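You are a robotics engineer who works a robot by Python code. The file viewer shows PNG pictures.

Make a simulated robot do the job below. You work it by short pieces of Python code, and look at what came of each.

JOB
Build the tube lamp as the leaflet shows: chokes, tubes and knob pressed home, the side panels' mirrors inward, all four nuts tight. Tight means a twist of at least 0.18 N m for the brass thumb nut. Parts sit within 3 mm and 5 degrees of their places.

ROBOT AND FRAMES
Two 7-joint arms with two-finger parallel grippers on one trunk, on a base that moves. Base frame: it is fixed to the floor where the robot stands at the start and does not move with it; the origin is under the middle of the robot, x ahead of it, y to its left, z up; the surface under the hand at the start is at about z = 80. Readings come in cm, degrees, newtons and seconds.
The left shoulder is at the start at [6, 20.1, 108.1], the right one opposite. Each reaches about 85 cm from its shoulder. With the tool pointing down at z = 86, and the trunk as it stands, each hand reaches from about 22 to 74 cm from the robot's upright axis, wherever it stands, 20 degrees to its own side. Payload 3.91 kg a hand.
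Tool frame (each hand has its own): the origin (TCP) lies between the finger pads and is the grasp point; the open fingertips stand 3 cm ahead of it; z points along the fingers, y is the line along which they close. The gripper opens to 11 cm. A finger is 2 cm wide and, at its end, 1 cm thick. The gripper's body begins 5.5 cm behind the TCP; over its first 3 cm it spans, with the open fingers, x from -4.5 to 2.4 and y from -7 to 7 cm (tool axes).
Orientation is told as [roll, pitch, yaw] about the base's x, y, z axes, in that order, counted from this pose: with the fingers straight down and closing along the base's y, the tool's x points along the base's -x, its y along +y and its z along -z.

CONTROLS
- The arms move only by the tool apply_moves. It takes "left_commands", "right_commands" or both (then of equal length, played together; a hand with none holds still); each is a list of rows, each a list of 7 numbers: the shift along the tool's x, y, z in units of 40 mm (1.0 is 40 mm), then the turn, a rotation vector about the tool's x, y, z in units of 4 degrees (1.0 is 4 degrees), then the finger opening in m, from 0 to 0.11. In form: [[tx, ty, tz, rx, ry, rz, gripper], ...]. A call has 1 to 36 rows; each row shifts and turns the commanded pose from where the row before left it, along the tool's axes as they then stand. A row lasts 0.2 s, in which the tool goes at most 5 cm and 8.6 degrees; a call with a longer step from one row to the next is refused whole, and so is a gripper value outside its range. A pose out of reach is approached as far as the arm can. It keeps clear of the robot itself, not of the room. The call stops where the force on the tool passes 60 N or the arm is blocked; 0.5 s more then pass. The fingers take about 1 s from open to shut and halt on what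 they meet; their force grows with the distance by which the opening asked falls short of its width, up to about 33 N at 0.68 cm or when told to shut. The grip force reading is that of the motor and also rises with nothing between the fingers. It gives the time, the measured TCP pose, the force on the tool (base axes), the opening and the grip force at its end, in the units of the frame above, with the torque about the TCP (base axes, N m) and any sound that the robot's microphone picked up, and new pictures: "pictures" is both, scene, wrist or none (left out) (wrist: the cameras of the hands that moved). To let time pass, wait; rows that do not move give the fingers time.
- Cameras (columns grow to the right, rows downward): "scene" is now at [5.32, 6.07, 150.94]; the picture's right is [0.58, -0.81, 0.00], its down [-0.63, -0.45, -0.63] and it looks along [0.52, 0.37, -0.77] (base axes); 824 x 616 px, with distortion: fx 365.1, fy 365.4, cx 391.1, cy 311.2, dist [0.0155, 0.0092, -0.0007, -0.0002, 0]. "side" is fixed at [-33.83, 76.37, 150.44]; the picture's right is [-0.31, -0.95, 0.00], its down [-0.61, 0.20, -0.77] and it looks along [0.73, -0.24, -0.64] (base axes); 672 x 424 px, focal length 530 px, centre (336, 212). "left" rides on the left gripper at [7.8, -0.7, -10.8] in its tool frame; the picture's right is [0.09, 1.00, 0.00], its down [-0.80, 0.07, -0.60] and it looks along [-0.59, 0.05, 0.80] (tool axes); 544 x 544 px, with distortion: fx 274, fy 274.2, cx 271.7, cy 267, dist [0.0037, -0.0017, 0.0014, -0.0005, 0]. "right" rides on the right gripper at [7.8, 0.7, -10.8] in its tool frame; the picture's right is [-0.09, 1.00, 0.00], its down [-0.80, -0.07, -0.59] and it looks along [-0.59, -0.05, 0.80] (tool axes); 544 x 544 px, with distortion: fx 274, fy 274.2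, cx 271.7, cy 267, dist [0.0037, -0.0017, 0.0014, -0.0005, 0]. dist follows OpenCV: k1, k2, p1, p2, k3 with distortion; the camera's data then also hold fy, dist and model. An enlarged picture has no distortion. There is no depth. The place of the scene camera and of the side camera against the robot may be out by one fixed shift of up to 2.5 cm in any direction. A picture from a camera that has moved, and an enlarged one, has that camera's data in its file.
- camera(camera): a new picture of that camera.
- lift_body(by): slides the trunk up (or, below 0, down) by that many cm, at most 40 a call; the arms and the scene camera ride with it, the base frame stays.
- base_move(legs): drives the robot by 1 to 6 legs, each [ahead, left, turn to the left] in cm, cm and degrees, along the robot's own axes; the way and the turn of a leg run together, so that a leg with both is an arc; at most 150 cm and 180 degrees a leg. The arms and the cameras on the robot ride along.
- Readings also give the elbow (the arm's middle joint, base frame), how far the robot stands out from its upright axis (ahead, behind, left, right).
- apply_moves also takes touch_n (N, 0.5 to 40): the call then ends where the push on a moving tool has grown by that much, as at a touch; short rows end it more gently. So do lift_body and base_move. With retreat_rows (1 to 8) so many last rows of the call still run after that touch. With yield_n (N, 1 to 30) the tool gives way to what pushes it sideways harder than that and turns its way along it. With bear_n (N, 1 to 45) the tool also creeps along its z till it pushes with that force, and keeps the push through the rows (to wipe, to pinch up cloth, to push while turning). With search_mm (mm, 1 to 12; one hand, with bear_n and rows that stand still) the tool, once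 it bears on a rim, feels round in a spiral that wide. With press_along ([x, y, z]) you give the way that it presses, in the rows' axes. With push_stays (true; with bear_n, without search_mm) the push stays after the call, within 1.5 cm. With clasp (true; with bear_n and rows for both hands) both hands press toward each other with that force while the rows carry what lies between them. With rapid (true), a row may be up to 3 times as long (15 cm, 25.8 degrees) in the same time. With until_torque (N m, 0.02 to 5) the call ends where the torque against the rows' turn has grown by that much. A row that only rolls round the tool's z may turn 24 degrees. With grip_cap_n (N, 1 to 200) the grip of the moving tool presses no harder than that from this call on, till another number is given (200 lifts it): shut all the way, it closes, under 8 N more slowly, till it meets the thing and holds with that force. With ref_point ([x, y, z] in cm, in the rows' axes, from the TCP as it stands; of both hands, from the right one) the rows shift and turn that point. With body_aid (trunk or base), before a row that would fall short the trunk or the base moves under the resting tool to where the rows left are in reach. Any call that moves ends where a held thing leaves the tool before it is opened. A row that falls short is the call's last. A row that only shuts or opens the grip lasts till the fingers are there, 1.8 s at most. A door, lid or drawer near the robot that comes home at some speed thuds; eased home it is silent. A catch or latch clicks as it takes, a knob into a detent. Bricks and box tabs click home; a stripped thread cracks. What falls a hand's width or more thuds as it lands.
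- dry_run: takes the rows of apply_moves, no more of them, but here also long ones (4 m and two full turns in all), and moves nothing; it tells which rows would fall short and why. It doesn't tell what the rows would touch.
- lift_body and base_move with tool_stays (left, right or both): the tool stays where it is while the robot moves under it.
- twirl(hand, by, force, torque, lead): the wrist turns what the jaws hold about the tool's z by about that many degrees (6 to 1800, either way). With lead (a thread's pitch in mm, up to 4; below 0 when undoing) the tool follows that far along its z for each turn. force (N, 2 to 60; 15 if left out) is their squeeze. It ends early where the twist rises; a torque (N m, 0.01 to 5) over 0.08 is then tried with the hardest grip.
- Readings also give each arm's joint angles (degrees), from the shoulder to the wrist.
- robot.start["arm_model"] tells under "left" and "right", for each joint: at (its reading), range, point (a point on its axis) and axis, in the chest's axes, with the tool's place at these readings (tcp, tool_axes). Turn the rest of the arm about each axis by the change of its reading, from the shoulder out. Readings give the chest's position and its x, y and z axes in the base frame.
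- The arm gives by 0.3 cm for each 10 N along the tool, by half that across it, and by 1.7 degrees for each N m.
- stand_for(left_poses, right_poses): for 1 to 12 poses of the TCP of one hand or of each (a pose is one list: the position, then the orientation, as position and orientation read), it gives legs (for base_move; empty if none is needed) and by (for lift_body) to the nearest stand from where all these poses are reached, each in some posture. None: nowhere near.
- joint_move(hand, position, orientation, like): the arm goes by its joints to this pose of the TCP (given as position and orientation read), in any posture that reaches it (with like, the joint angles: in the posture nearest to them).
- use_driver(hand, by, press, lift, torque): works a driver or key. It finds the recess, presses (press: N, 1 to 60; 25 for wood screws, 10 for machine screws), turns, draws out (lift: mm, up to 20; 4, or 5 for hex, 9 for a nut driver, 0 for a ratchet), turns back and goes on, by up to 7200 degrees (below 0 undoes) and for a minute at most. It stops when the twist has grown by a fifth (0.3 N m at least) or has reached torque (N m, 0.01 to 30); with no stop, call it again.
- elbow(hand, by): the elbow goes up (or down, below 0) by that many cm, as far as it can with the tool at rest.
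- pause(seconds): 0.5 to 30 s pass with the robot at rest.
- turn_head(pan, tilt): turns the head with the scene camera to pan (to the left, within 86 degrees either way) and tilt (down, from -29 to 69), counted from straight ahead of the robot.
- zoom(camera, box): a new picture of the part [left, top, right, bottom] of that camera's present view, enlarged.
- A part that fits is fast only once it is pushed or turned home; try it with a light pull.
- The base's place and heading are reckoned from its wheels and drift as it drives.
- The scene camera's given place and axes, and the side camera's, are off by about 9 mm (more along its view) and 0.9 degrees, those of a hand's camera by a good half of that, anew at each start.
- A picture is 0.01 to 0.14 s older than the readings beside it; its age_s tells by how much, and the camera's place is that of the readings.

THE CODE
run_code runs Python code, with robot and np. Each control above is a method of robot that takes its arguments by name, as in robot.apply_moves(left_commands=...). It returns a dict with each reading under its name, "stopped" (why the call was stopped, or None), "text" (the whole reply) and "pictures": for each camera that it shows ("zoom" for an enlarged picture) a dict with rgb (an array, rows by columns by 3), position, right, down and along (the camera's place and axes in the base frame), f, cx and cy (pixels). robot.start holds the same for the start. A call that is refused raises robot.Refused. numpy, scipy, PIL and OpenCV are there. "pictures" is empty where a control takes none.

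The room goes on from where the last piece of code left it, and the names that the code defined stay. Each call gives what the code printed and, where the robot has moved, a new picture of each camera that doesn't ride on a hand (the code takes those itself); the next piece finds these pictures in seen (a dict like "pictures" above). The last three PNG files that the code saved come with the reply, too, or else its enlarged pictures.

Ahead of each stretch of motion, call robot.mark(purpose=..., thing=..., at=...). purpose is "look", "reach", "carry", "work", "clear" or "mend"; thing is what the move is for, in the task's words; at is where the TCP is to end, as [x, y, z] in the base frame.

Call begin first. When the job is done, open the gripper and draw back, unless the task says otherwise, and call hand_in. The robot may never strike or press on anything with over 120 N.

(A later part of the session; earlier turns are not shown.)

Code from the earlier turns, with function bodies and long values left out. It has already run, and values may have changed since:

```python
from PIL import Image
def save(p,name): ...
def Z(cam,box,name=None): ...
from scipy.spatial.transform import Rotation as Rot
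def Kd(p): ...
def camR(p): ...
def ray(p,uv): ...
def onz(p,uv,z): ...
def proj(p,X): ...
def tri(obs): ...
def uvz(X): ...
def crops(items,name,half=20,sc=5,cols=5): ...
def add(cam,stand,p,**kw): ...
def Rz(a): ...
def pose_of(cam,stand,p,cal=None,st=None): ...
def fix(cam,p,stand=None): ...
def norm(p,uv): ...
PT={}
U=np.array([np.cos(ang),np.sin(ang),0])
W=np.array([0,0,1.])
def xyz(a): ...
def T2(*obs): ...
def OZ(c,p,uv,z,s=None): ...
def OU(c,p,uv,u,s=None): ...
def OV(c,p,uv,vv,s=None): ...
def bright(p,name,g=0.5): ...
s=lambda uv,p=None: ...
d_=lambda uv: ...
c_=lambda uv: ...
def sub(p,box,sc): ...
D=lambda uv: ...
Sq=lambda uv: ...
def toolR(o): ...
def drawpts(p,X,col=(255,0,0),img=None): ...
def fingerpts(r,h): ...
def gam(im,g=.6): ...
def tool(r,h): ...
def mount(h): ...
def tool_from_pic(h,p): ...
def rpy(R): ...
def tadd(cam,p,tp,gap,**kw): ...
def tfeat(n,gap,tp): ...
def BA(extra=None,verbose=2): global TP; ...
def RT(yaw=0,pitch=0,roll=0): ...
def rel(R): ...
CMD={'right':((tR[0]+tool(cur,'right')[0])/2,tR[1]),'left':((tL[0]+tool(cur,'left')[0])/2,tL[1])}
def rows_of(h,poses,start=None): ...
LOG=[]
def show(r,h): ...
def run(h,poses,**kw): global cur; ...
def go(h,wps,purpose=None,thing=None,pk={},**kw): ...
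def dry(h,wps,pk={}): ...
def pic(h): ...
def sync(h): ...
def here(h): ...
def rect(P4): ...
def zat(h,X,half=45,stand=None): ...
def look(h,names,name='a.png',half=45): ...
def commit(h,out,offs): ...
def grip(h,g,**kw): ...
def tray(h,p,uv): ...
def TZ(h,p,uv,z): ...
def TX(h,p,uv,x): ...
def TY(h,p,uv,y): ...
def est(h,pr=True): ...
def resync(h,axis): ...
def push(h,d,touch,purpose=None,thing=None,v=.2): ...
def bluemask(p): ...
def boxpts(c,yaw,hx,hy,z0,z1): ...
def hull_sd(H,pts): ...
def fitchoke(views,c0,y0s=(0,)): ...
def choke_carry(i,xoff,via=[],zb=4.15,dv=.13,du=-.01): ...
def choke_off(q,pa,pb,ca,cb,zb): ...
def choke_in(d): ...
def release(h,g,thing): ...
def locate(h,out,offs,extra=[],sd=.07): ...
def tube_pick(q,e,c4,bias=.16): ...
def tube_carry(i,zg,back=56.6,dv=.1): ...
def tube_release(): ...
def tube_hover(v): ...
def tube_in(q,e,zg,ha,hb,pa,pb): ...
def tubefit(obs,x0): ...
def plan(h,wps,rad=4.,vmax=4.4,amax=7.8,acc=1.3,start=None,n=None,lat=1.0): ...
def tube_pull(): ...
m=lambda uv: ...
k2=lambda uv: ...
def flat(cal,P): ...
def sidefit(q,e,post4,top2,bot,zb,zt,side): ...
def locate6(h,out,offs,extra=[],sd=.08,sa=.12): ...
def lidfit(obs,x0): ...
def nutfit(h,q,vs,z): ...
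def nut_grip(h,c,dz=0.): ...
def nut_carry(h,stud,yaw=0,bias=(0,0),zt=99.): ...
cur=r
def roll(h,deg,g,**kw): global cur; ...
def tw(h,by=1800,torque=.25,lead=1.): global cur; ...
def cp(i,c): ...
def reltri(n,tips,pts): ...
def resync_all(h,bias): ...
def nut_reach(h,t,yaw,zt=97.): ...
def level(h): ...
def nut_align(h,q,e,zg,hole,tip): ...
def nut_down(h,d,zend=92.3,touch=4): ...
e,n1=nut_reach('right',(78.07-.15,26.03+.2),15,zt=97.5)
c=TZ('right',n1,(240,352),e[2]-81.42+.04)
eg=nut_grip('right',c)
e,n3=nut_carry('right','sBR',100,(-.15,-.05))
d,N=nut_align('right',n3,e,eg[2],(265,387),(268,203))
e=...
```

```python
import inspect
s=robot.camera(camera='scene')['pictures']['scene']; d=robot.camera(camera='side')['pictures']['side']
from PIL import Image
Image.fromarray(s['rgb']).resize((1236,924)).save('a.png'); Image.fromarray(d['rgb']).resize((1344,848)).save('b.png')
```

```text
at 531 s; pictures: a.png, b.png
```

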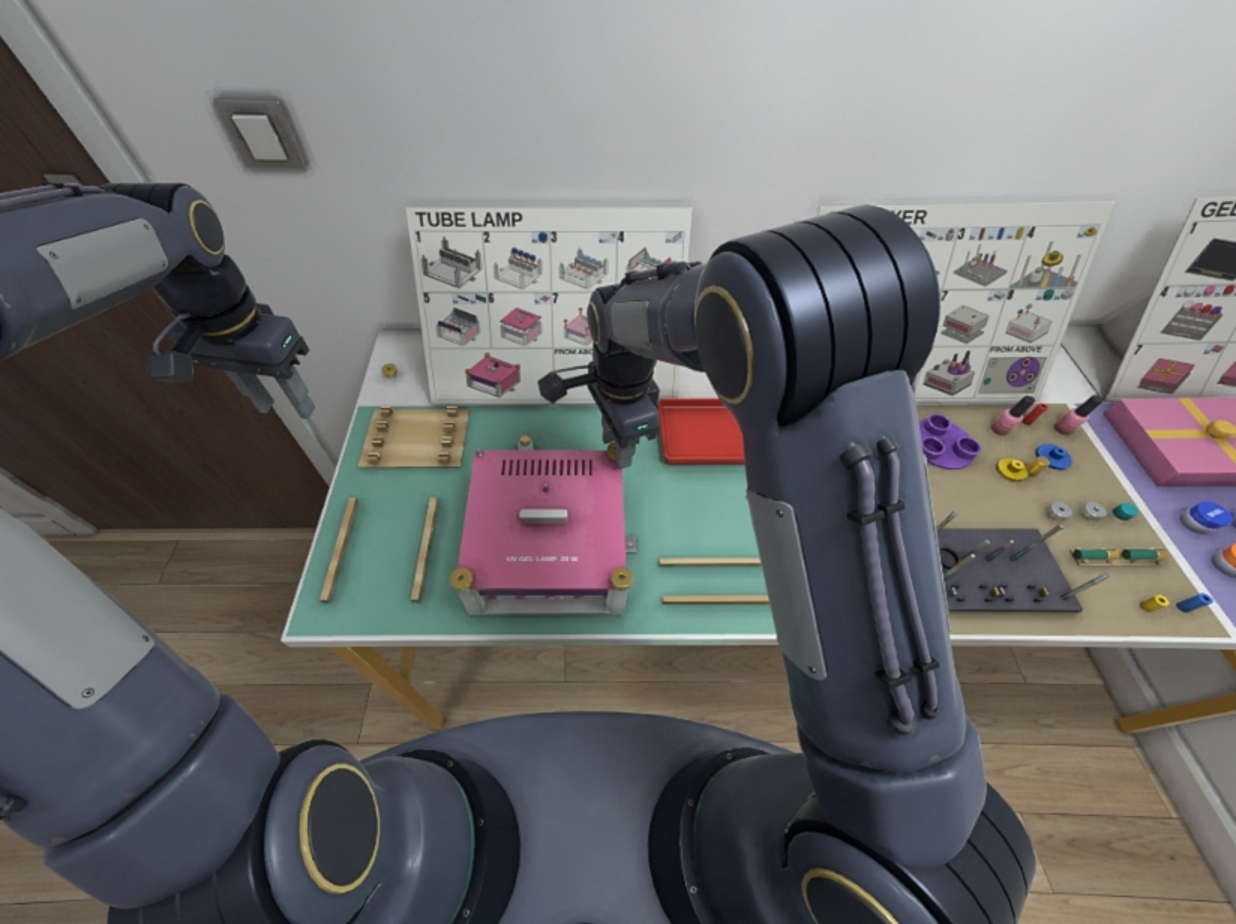

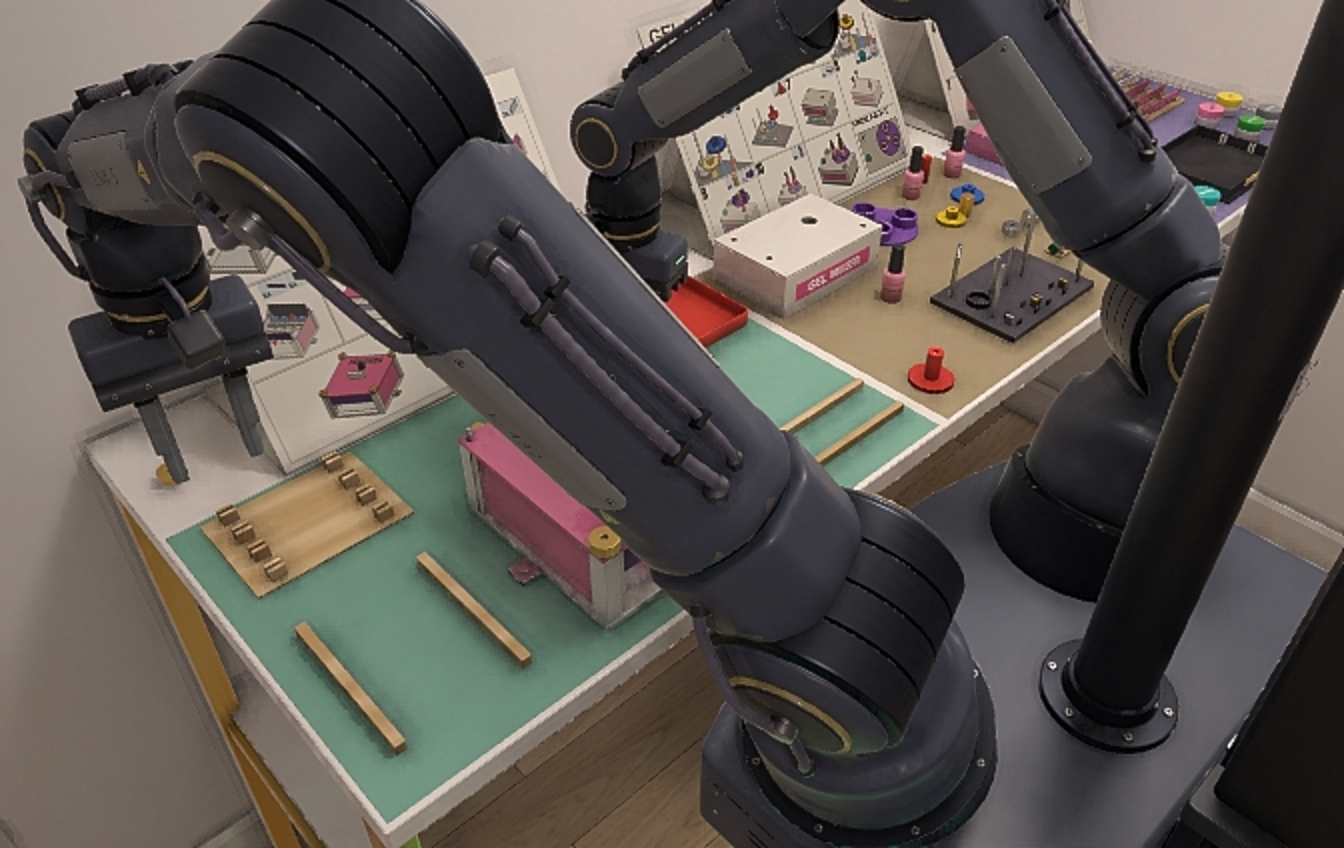

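```python
resync_all('right',(.22,-.08,0)); print(here('right'),rel(CMD['right'][1]))
print(here('left'),rel(CMD['left'][1]))
def ori(R):
    R0=np.diag([-1.,1,-1]); return [float(x) for x in Rot.from_matrix(R@R0.T).as_euler('xyz',degrees=True)]
print(ori(CMD['left'][1]))
poses=[list(map(float,xyz(p)))+ori(RT(y)) for p,y in [((91.45,66.36,83.5),0),((91.45,66.36,95),0),((67.09,46.39,92.5),0),((72.3,32.3,83.4),0),((61.3,36.9,92),0)]]
print(robot.stand_for(left_poses=poses)['text'])
for du,dv in [(7,3),(8,6),(10,4),(10,8),(12,6)]:
    print(du,dv)
    ps=plan('left',[((91.45-du,66.36-dv,95),RT(0)),((91.45-du,66.36-dv,83.5),)])
    print(len(ps),robot.dry_run(left_commands=rows_of('left',ps))['text'])
```

```text
[66.91 27.46 92.52] [ -0.21   0.49 -68.32]
[ 66.  68. 103.] [  0.   0. -10.]
[3.1805546814635168e-15, 0.0, 15.380000000000004]
legs: [[22.5, 0.0, 0.0], [0.0, 0.0, -15.0]]
by: -20.0
7 3
12 every row is in reach
8 6
12 every row is in reach
10 4
11 every row is in reach
10 8
12 every row is in reach
12 6
11 every row is in reach
at 531 s; pictures: scene, side
```

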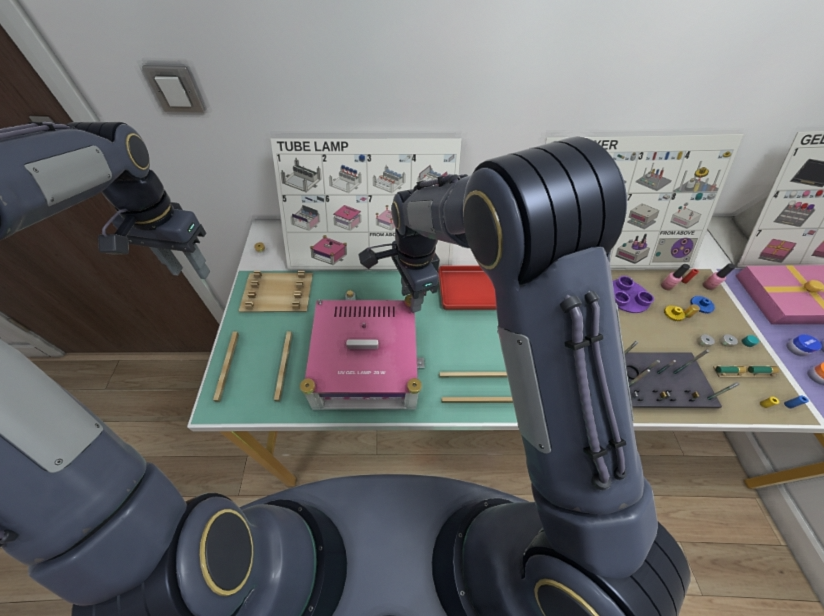

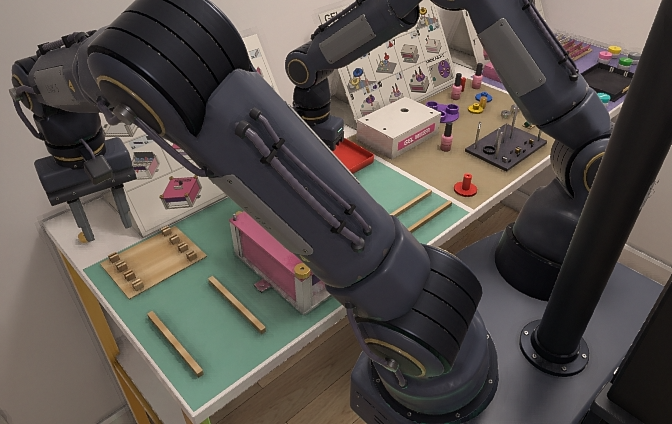

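```python
p0=here('right')
r=go('right',[((p0[0],p0[1],100),),((56,4,103),RT(-15))],'clear','brass thumb nut',pk=dict(rad=[3]))
pre_l=est('left'); cur0=cur
CMDpre={h:CMD[h] for h in CMD}
robot.mark(purpose='reach',thing='brass thumb nut',at=[round(float(x),1) for x in xyz(here('left')+[10.5,0,0])])
r=robot.base_move(legs=[[10.5,0,0]]);cur=r;print(r['text'])
```

```text
r t 534.9 uvz [ 56.46   3.85 102.84] rpy [  0.3   0.1 -14.8] err [ 0.46 -0.15 -0.16] F [0.1 0.2 0.6] M [ 0.03 -0.   -0.01] gap 3.71 gf 0.0 q [-19.8, 14.9, -27.6, 106.8, -15.0, 58.4, 15.9]
   >> None ["right joints allow a turn about the tool's z of: [230.0, -200.0]"]
  cam [ 65.82  67.79 103.09] [ -0.19   0.07 -10.1 ] read [ 65.79  67.83 102.89] est-cmd [-0.19 -0.19 -0.01]
time: 536.4
left_position: [40.07, 94.09, 102.73]
left_orientation: [-0.1, 0.1, 15.3]
left_ft_force: [-0.1, 1.0, -0.7]
left_wrist_torque: [0.01, -0.04, 0.0]
left_finger_gap: 4.28
left_gripper_force: 0.0
left_joint angles: [16.3, 28.0, 6.0, 80.6, -24.0, 69.2, -13.1]
left_elbow: [14.21, 80.17, 134.23]
right_position: [58.69, 32.23, 102.94]
right_orientation: [0.3, 0.1, 10.6]
right_ft_force: [1.2, 0.1, -0.2]
right_wrist_torque: [-0.02, 0.01, -0.03]
right_finger_gap: 3.71
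right_gripper_force: 0.1
right_joint angles: [-19.8, 14.9, -27.5, 106.7, -15.0, 58.4, 15.9]
right_elbow: [34.72, 20.24, 139.78]
trunk travel left (down, up): [-52.5, 6.5]
robot x, y, heading: [9.86, 39.74, 25.5]
stands out: [55.4, 28.7, 41.9, 34.3]
chest position: [9.92, 39.95, 108.01]
chest axes: [[0.9026, 0.4304, -0.0023], [-0.4304, 0.9026, -0.0003], [0.002, 0.0012, 1.0]]
head pan, tilt: [0.0, 56.0]
at 536 s; pictures: scene, side
```

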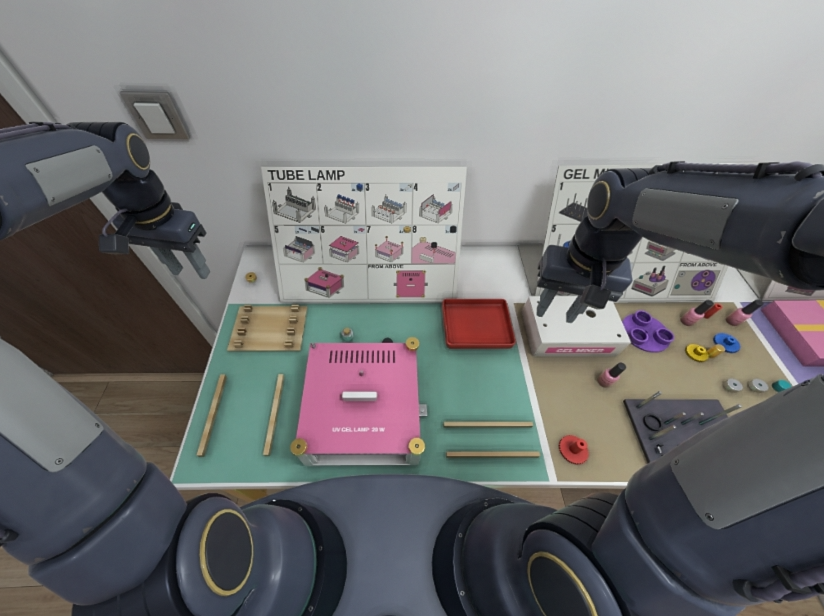

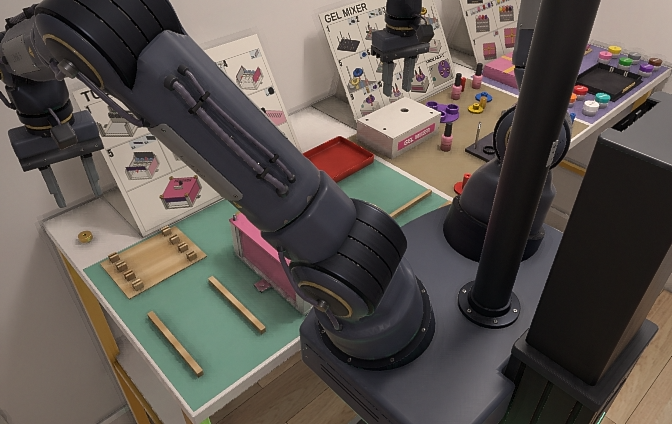

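```python
dl=est('left'); dr=est('right')
sh=xyz(dl[0]-pre_l[0]); print('shift',uvz(sh), uvz(np.array(cur['chest position'])-np.array(cur0['chest position'])))
out=look('scene',['sBL','shaft','nut4','sFL','sFR','sBR','knob'],'a.png',half=40)
q=Z('scene',[360,215,480,305],'b.png')
```

```text
  cam [ 76.2   67.91 102.99] [ -0.21   0.05 -10.02] read [ 76.53  67.83 102.73] est-cmd [10.37 -0.13 -0.14]
  cam [ 66.9    4.04 102.83] [  0.38   0.14 -15.07] read [ 66.84   3.96 102.94] est-cmd [10.87  0.   -0.12]
shift [10.56  0.06 -0.13] [10.6   0.07 -0.12]
at 536 s; pictures: a.png, b.png
```

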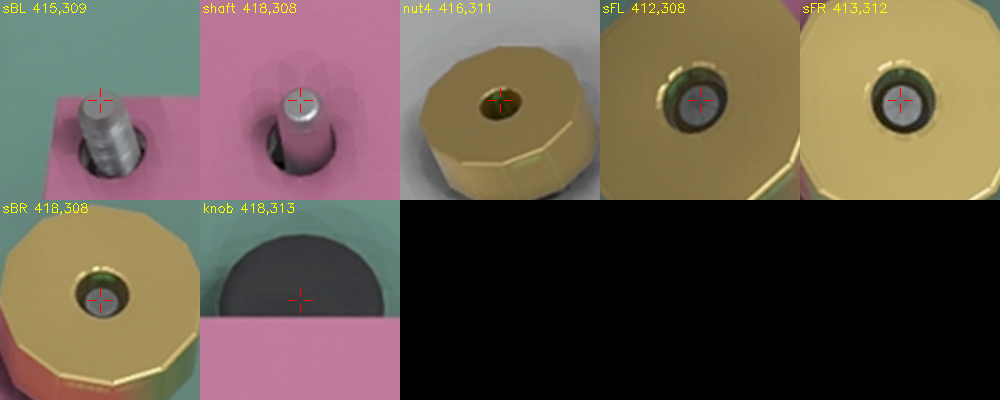

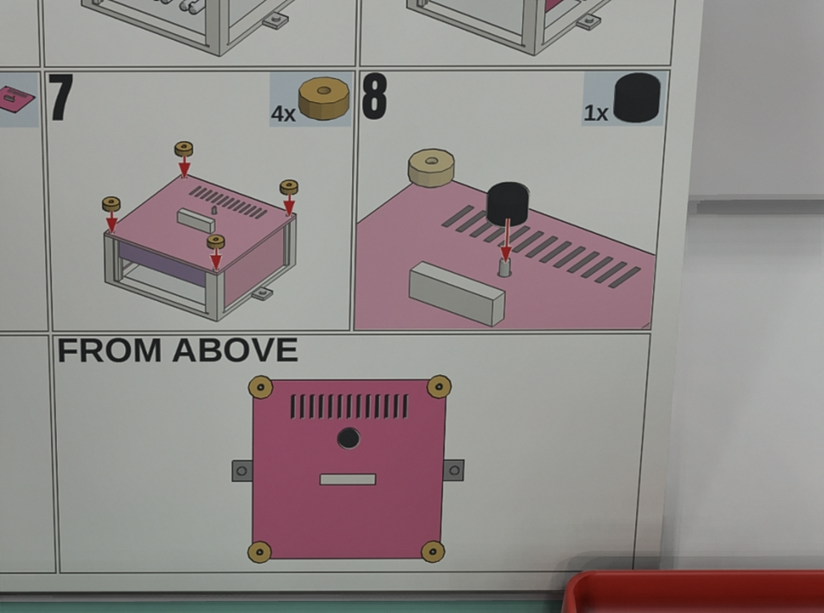

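```python
for h in CMD:
    CMD[h]=(CMDpre[h][0]+xyz(np.array([10.55,.06,-.05])),CMDpre[h][1])
A=Z('scene',[215,150,335,320],'a.png'); B=Z('side',[30,30,200,270],'b.png'); L=pic('left'); save(L,'c.png')
print(A['rgb'].shape,B['rgb'].shape)
```

```text
(613, 824, 3) (424, 672, 3)
at 536 s; pictures: a.png, b.png, c.png
```

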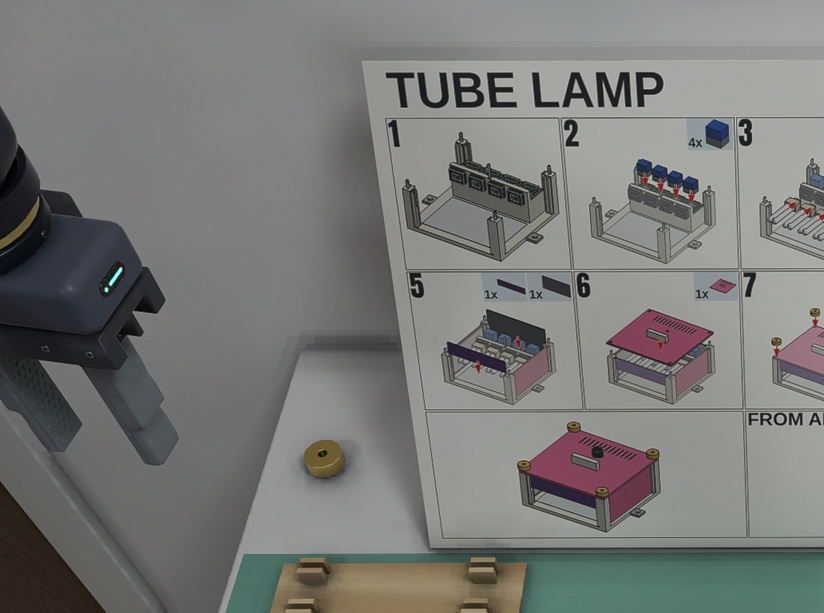

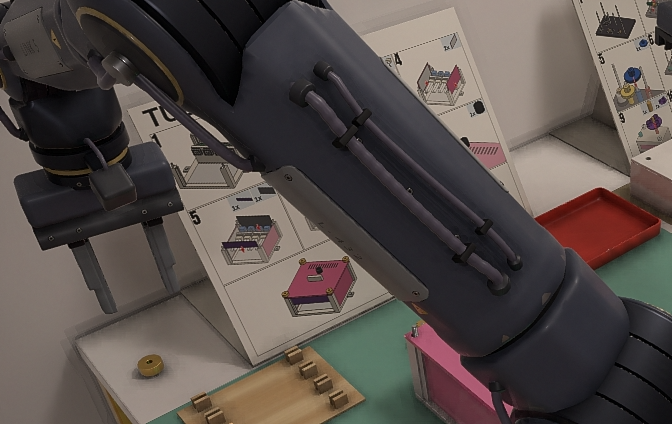

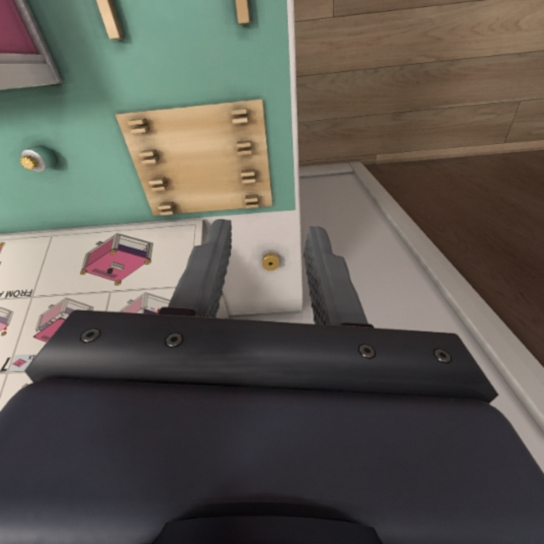

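```python
for n,a,b in [('top',(362,61),(127,109)),('bot',(429,548),(250,364)),('corner',(301,350),(76,340)),('nut',(322,453),(150,360))]:
    print(n,T2(('scene',1,A,a),('side',1,B,b)))
q=zat('left',PT['nut4'],22); save(q,'a.png')
q2=zat('scene',PT['nut4'],25); save(q2,'b.png')
print(q['rgb'].shape,q2['rgb'].shape)
```

```text
top (array([ 99.03,  57.85, 106.5 ]), [0.04, 0.04])
bot (array([84.1 , 58.02, 80.69]), [0.18, 0.18])
corner (array([102.6 ,  70.76,  80.19]), [0.03, 0.03])
nut (array([91.28, 66.26, 81.71]), [0.04, 0.04])
(544, 544, 3) (613, 824, 3)
at 536 s; pictures: a.png, b.png
```

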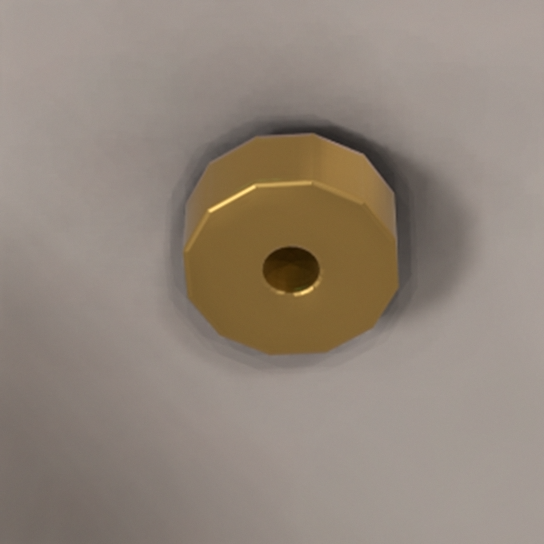

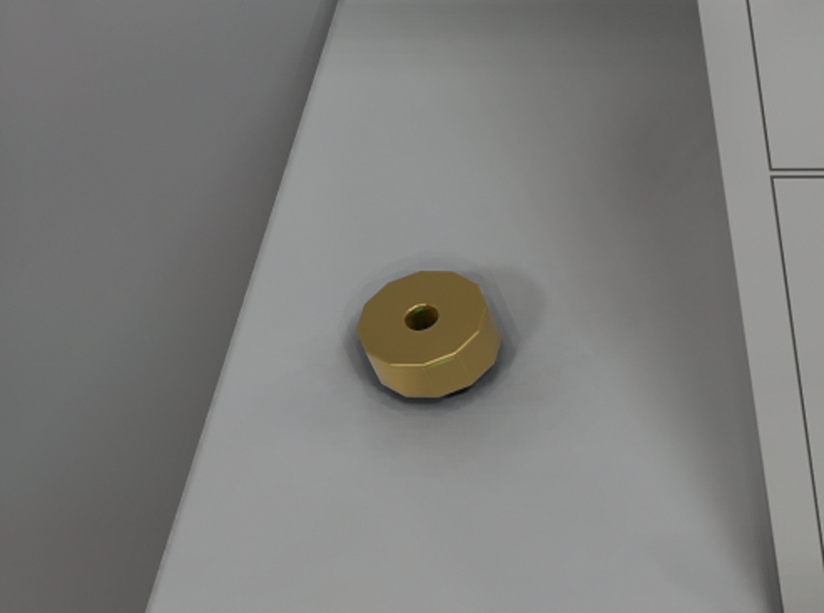

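```python
c=OZ('left',q,(291,270),81.41);print(c)
V=[(257,183),(314,182),(365,204),(395,247),(397,296),(373,334),(327,352),(272,353),(222,332),(189,294),(184,249),(208,210)]
W=np.array([OZ('left',q,v,81.41) for v in V]);m=W.mean(0);print(m)
an=np.degrees(np.arctan2(W[:,1]-m[1],W[:,0]-m[0]));print((an%30).round(1),np.linalg.norm((W-m)[:,:2],axis=1).round(2))
dry('left',[((91.45,66.5,100),RT(-90),.04),((91.45,66.4,83.52),)],pk=dict(rad=4))
```

```text
[91.4  66.48 81.41]
Traceback (most recent call last):
  File "code137", line 3, in <module>
    W=np.array([OZ('left',q,v,81.41) for v in V]);m=W.mean(0);print(m)
                ~~^^^^^^^^^^^^^^^^^^
  File "code16", line 5, in OZ
    def OZ(c,p,uv,z,s=None): return uvz(onz(fix(c,p,s),uv,z))
                                    ~~~^^^^^^^^^^^^^^^^^^^^^^
  File "code8", line 15, in uvz
    def uvz(X): return np.array([X@U,X@V,X[2]])
                                     ~^~
ValueError: matmul: Input operand 1 has a mismatch in its core dimension 0, with gufunc signature (n?,k),(k,m?)->(n?,m?) (size 12 is different from 3)
at 536 s; pictures: none, as the robot has not moved
```

```python
V=np.cross([0,0,1.],U);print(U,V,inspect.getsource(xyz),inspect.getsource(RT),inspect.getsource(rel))
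import types
used=set()
for k,f in list(globals().items()):
    if isinstance(f,types.FunctionType) and f.__code__.co_filename.startswith('code'):
        def names(co):
            s_=set(co.co_names)
            for c_ in co.co_consts:
                if isinstance(c_,types.CodeType): s_|=names(c_)
            return s_
        for n_ in names(f.__code__):
            if n_ in globals() and not callable(globals()[n_]) and not isinstance(globals()[n_],types.ModuleType): used.add((n_,k)) if len(n_)<=2 else None
print(sorted(used))
vx=[(257,183),(314,182),(365,204),(395,247),(397,296),(373,334),(327,352),(272,353),(222,332),(189,294),(184,249),(208,210)]
ww=np.array([OZ('left',q,v_,81.41) for v_ in vx]);mm=ww.mean(0);print(mm)
an=np.degrees(np.arctan2(ww[:,1]-mm[1],ww[:,0]-mm[0]));print((an%30).round(1),np.linalg.norm((ww-mm)[:,:2],axis=1).round(2))
print(here('left'))
dry('left',[((91.45,66.5,100),RT(-90),.04),((91.45,66.4,83.52),)],pk=dict(rad=4))
```

```text
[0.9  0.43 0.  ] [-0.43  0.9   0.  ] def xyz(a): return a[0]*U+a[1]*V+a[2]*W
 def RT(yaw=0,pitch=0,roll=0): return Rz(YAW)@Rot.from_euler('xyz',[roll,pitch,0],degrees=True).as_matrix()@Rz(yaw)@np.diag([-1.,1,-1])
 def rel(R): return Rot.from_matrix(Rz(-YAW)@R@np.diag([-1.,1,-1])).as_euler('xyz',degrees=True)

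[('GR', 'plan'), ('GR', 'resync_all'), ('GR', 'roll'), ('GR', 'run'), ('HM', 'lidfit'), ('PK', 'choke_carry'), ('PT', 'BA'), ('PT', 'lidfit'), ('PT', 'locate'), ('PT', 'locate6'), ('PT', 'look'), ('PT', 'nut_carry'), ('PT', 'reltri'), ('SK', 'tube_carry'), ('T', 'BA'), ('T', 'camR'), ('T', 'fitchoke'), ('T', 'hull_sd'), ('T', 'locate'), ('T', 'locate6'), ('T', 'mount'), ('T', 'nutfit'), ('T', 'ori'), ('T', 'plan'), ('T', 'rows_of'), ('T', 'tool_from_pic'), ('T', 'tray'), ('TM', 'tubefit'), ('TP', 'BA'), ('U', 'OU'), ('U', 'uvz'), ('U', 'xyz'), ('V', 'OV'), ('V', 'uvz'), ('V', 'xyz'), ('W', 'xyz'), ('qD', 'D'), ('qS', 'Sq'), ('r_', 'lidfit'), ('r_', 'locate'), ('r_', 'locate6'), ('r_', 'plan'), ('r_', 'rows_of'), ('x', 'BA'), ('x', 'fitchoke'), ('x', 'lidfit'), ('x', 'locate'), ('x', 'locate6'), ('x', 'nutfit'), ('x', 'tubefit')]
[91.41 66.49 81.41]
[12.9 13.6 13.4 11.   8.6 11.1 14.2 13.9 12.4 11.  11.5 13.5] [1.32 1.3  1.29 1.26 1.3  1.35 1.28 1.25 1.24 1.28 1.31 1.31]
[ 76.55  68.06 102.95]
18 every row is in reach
at 536 s; pictures: scene, side
```

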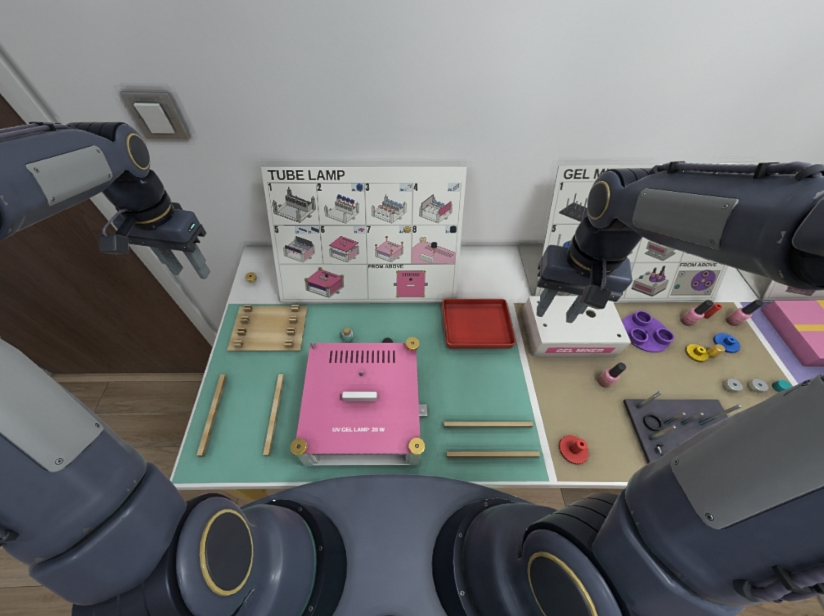

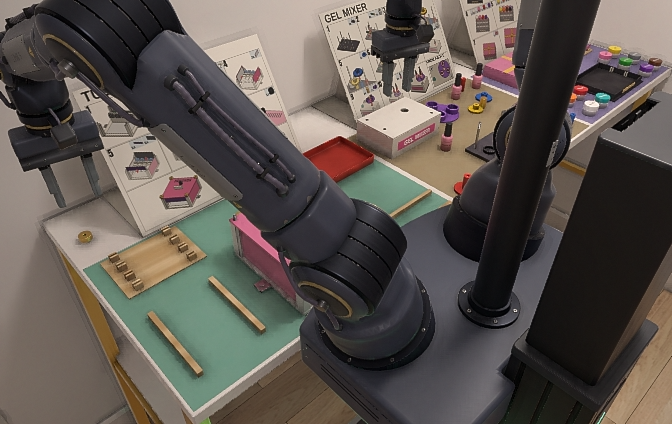

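```python
print(W)
r=go('left',[((91.55,66.6,97.5),RT(-92.7),.04),((91.55,66.6,83.7),)],'reach','brass thumb nut',pk=dict(rad=4))
e,_=est('left');n1=Z('left',[225,185,315,275],'a.png')
```

```text
[0. 0. 1.]
l t 540.4 uvz [91.35 66.43 83.61] rpy [ -0.2  -0.3 -92.8] err [-0.2  -0.17 -0.09] F [0.6 0.3 0.9] M [-0.01  0.    0.  ] gap 4.05 gf 0.0 q [19.0, 70.8, 15.9, 38.6, -36.6, 70.3, -94.7]
   >> None ["left joints allow a turn about the tool's z of: [80.0, -280.0]"]
  cam [91.31 66.37 83.77] [ -0.24  -0.35 -92.76] read [91.35 66.43 83.61] est-cmd [-0.22 -0.2  -0.01]
at 540 s; pictures: scene, side, a.png
```

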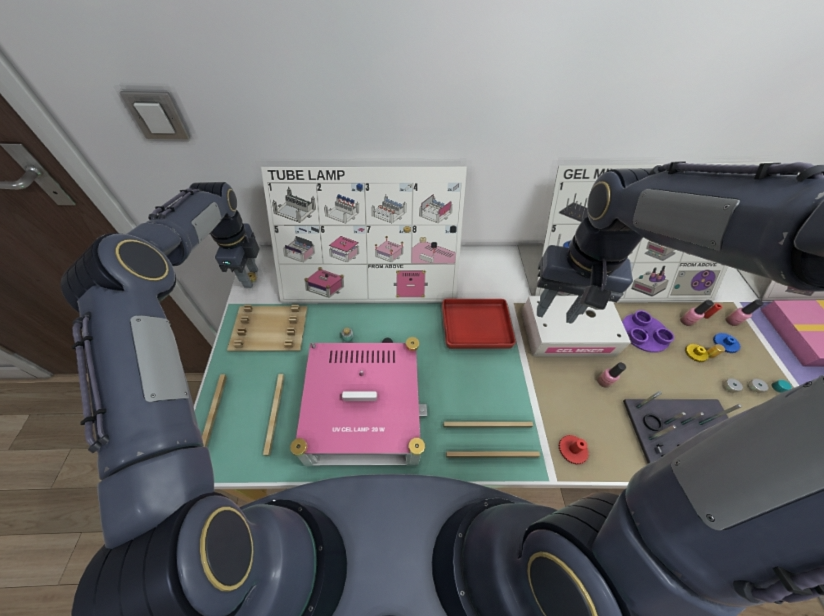

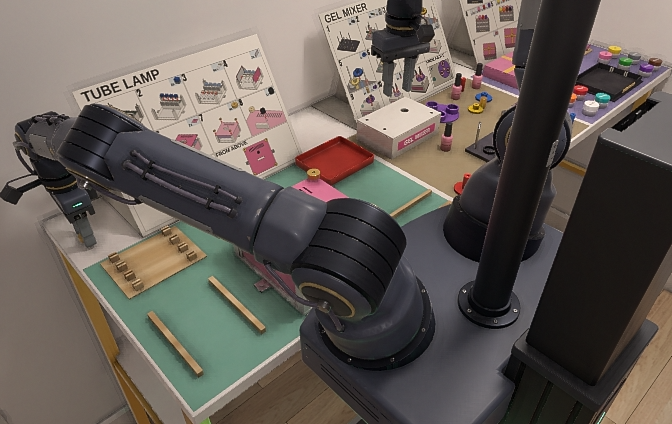

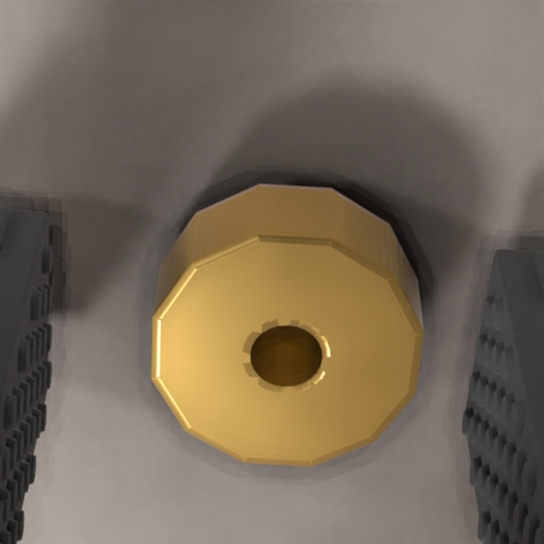

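```python
c=TZ('left',n1,(286.5,356),e[2]-81.42+.04);print(c)
for h_,cm,rr in LOG[-28:]:
    print(h_,uvz(cm[0]),rel(cm[1]).round(1),rr[h_+'_joint angles'],rr[h_+'_finger_gap'])
eg=nut_grip('left',c,dz=-.2);n2=Z('left',[225,185,315,275],'a.png')
```

```text
[0.05 0.21 2.31]
left [48.37 36.98 89.76] [  0.    0.  -89.8] [-11.9, 40.0, 20.6, 123.9, -50.6, 41.0, -15.6] 0.97
left [82.1 59.6 92. ] [  0.   0. -90.] [11.8, 65.1, 20.0, 40.7, -39.2, 77.7, -84.1] 2.16
left [82.16 59.56 88.93] [  0.   0. -90.] [13.2, 68.4, 21.8, 40.4, -41.8, 75.3, -83.4] 2.16
left [82.16 59.56 88.93] [  0.   0. -90.] [13.2, 68.3, 21.7, 40.4, -41.8, 75.5, -83.4] 0.16
left [67.32 37.05 97.42] [  0.    0.  -89.8] [-6.8, 48.0, 23.2, 82.3, -39.0, 67.0, -45.7] 0.15
left [67.31 37.22 88.6 ] [  0.    0.  -89.7] [-4.9, 55.5, 20.3, 85.1, -44.1, 57.2, -42.2] 0.15
left [67.44 37.22 89.4 ] [  0.    0.  -89.7] [-5.0, 55.7, 20.3, 84.8, -44.1, 57.3, -42.3] 0.77
left [57.36 60.57 88.5 ] [  0.    0.  -89.9] [25.6, 32.8, 17.0, 111.4, -45.6, 42.4, -65.4] 2.77
left [56.23 60.48 85.1 ] [  0.    0.  -90.3] [24.8, 36.5, 13.4, 113.6, -50.6, 36.5, -61.6] 2.77
left [56.23 60.48 85.1 ] [  0.    0.  -90.3] [24.9, 36.5, 13.4, 113.7, -50.6, 36.6, -61.7] 1.15
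left [56.79 37.16 94.6 ] [  0.    0.  -89.8] [-6.6, 39.9, 24.6, 107.2, -42.9, 54.3, -31.3] 1.15
left [56.81 37.13 91.5 ] [  0.    0.  -90.3] [-6.7, 42.5, 23.0, 107.8, -45.0, 51.4, -30.4] 1.15
left [56.81 37.13 92.36] [  0.    0.  -90.3] [-6.7, 42.5, 22.9, 107.8, -45.0, 51.4, -30.5] 2.34
left [ 66.  68. 103.] [  0.   0. -10.] [16.3, 27.9, 6.0, 80.7, -24.0, 69.2, -13.1] 4.28
right [64.2  1.5 83.5] [ 0.   0.  -4.2] [-0.2, 47.6, -21.1, 94.5, -7.0, 35.2, -3.9] 3.99
right [64.14  1.35 83.53] [ 0.   0.  -4.2] [-0.1, 47.5, -21.1, 94.5, -7.1, 35.3, -4.0] 2.4
right [48.01 27.48 96.9 ] [-0.  0.  0.] [-48.1, 28.7, -17.1, 120.3, -12.7, 43.6, 42.6] 2.4
right [47.88 27.44 92.3 ] [-0.  0.  0.] [-46.2, 34.7, -17.1, 122.7, -13.0, 35.0, 42.7] 2.31
right [67.49 15.71 83.52] [-0.  0. 15.] [-14.5, 55.4, -17.9, 89.2, -8.2, 38.3, -4.2] 4.02
right [67.47 15.93 83.52] [-0.  0. 15.] [-14.7, 55.5, -17.8, 89.1, -8.4, 38.5, -4.2] 2.41
right [47.85 46.53 96.9 ] [  0.   0. 130.] [-43.8, 50.1, 13.7, 93.7, -26.4, 56.6, -56.9] 2.41
right [47.9 46.5 92.3] [  0.2   0.3 130. ] [-43.6, 54.7, 12.2, 94.8, -28.6, 51.6, -56.0] 2.32
right [77.92 26.23 83.52] [-0.  0. 15.] [-16.8, 74.0, -10.7, 52.2, -10.9, 59.3, 4.5] 3.99
right [78.04 26.01 83.52] [-0.  0. 15.] [-16.3, 74.0, -10.4, 51.9, -10.7, 59.4, 4.0] 2.4
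right [66.9  27.37 96.9 ] [  0.   0. 100.] [-17.2, 46.8, 6.6, 82.5, -26.7, 61.3, -62.8] 2.39
right [66.9  27.46 92.3 ] [  0.2   0.2 100. ] [-16.6, 50.6, 5.4, 83.9, -28.3, 56.4, -61.6] 2.32
right [ 56.   4. 103.] [  0.   0. -15.] [-19.8, 14.9, -27.6, 106.8, -15.0, 58.4, 15.9] 3.71
left [91.55 66.6  83.7 ] [  0.    0.  -92.7] [19.0, 70.8, 15.9, 38.6, -36.6, 70.3, -94.7] 4.05
l t 541.2 uvz [91.4  66.37 83.36] rpy [  0.2  -0.3 -92.9] err [-0.36 -0.27 -0.14] F [-0.2 -0.5 -0.3] M [ 0.05 -0.04 -0.04] gap 2.43 gf 32.8 q [19.0, 71.1, 15.9, 38.4, -36.6, 69.7, -94.7]
   >> None ["left joints allow a turn about the tool's z of: [80.0, -280.0]"]
  cam [91.37 66.36 83.5 ] [  0.17  -0.38 -92.84] read [91.4  66.37 83.36] est-cmd [-0.38 -0.28 -0.07]
at 541 s; pictures: scene, side, a.png
```

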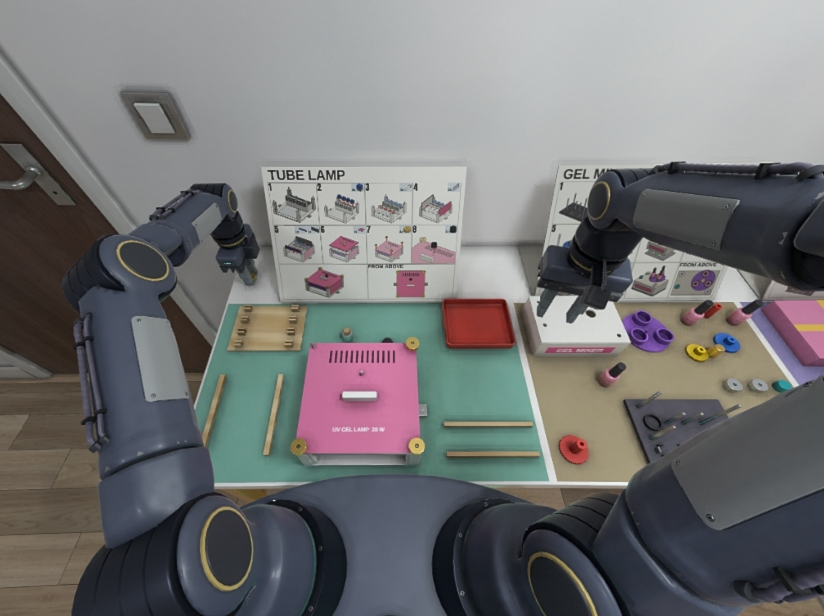

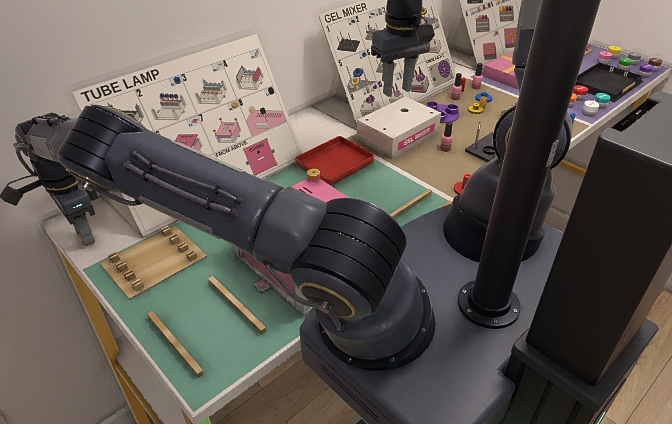

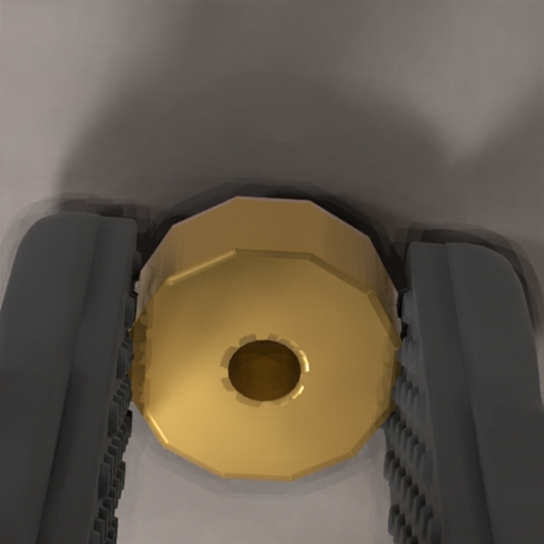

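```python
p0=here('left');sb=uvz(PT['sBL']);t_=(sb[0]+.18,sb[1]+.17)
r=go('left',[((p0[0],p0[1],89),),((84,65,97),),((t_[0],t_[1],99.5),RT(15)),((t_[0],t_[1],96.9),)],'carry','brass thumb nut',pk=dict(rad=[3,5,1.5]))
e,_=est('left');n3=Z('left',[225,170,315,270],'b.png')
```

```text
l t 546.8 uvz [67.02 46.4  96.94] rpy [-0.1  0.1 15. ] err [-0.25 -0.15  0.04] F [ 0.7  0.2 -0.5] M [-0.   -0.01 -0.03] gap 2.43 gf 33.0 q [-12.9, 26.8, 0.7, 111.2, -26.1, 49.8, 46.7]
   >> None ["left joints allow a turn about the tool's z of: [250.0, -200.0]"]
  cam [66.88 46.44 96.91] [-0.17  0.16 14.89] read [67.02 46.4  96.94] est-cmd [-0.32 -0.13  0.02]
at 547 s; pictures: scene, side, b.png
```

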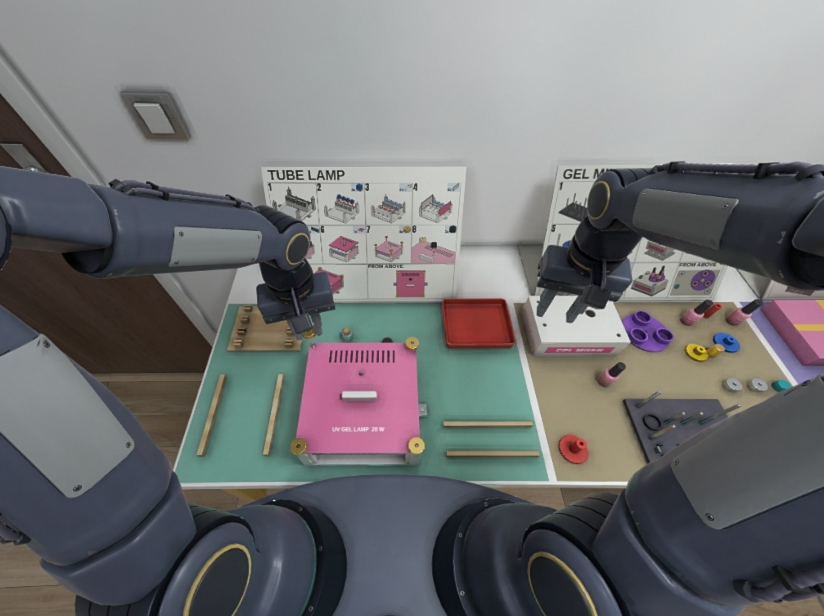

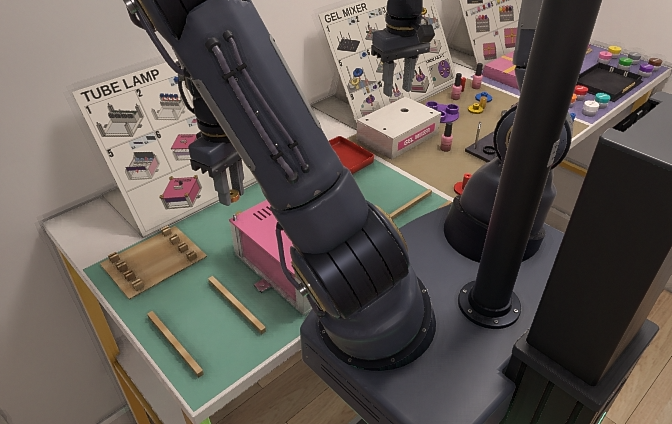

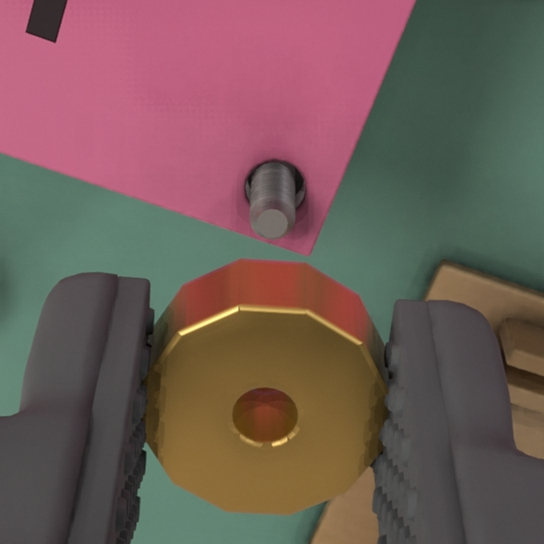

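```python
d,N=nut_align('left',n3,e,eg[2],(265,416.5),(272,223.5))
print('by landmark',uvz(PT['sBL'])-e)
```

```text
nut [0.02 0.01 2.05] stud [-0.02  0.05  6.74] d [0.01 0.02 0.  ]
by landmark [ 0.14 -0.04 -6.75]
at 547 s; pictures: none, as the robot has not moved
```

```python
e,n4=nut_down('left',d+np.array([.03,0,0]))
```

```text
l t 549.6 uvz [67.06 46.43 92.85] rpy [ 0.   0.1 15. ] err [-0.25 -0.15  0.55] F [ 0.  -0.9 -0.1] M [ 0.   -0.02 -0.01] gap 2.42 gf 32.9 q [-12.3, 32.0, -1.3, 113.0, -28.5, 42.6, 48.4]
   >> stopped in row 11 (left hand): the force on the tool changed by as much as was asked; the commanded pose now lies on the row's line, as far along as the tool got ["left joints allow a turn about the tool's z of: [250.0, -200.0]", "stopped in row 11 (left hand): the force on the tool changed by as much as was asked; the commanded pose now lies on the row's line, as far along as the tool got"]
  cam [67.   46.64 92.87] [-0.13  0.07 14.85] read [67.06 46.43 92.85] est-cmd [-0.28 -0.05  0.  ]
at 550 s; pictures: scene, side, a.png
```

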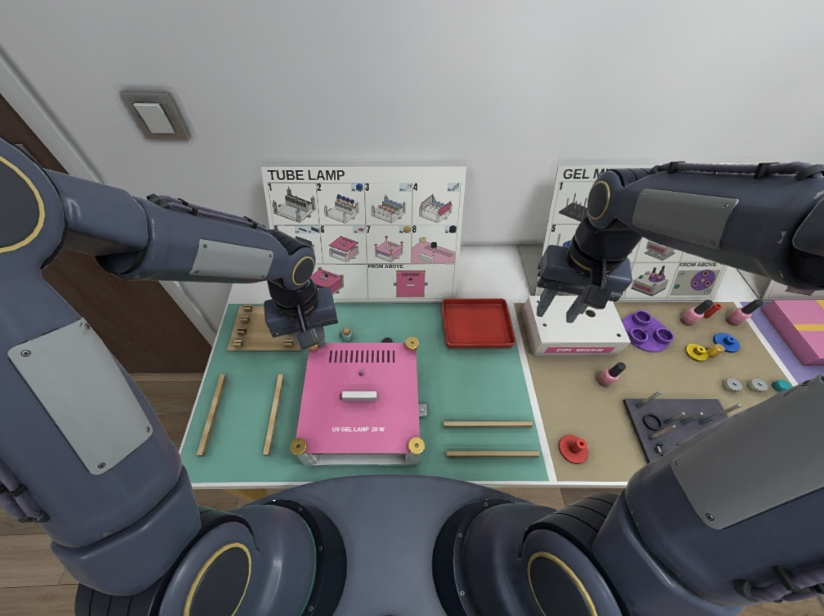

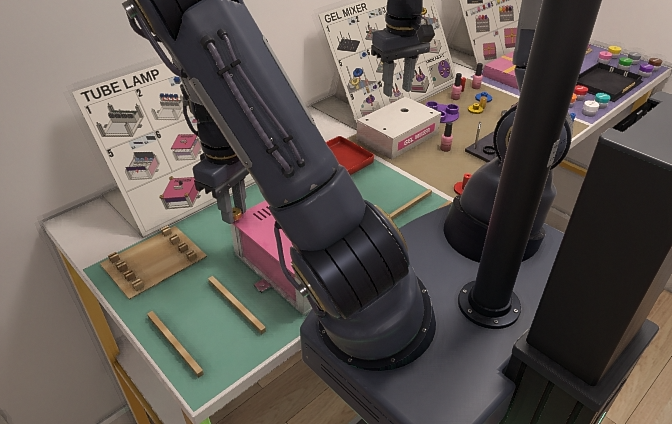

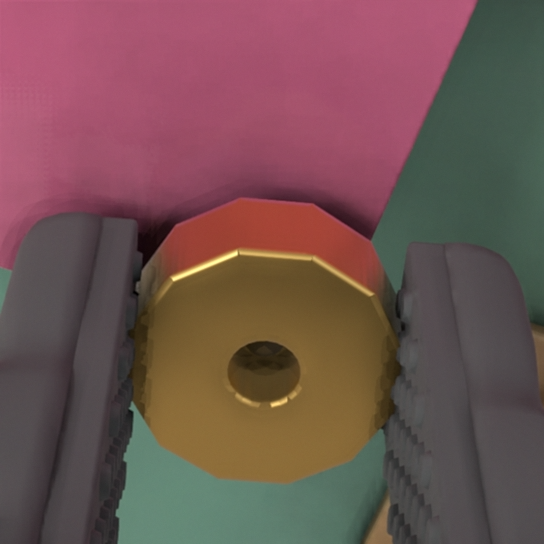

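```python
r,e,n5=tw('left')
```

```text
l t 608.9 uvz [67.07 46.53 92.8 ] rpy [  0.2   0.  144. ] err [-0.24 -0.05 -0.06] F [0.9 0.  0.6] M [ 0.03 -0.03  0.02] gap 3.86 gf 0.0 q [16.4, 37.2, 35.2, 113.0, -51.7, 54.4, -163.9]
   >> None ['left_mean force: [-0.1, 0.0, -0.46]', 'right_mean force: [0.08, -0.29, 0.04]', 'fingers rolled: 1130.0', 'strokes: 7']
  cam [66.84 46.57 92.73] [  0.23  -0.   144.13] read [67.07 46.53 92.8 ] est-cmd [-0.36 -0.03 -0.09]
at 609 s; pictures: scene, side, a.png
```

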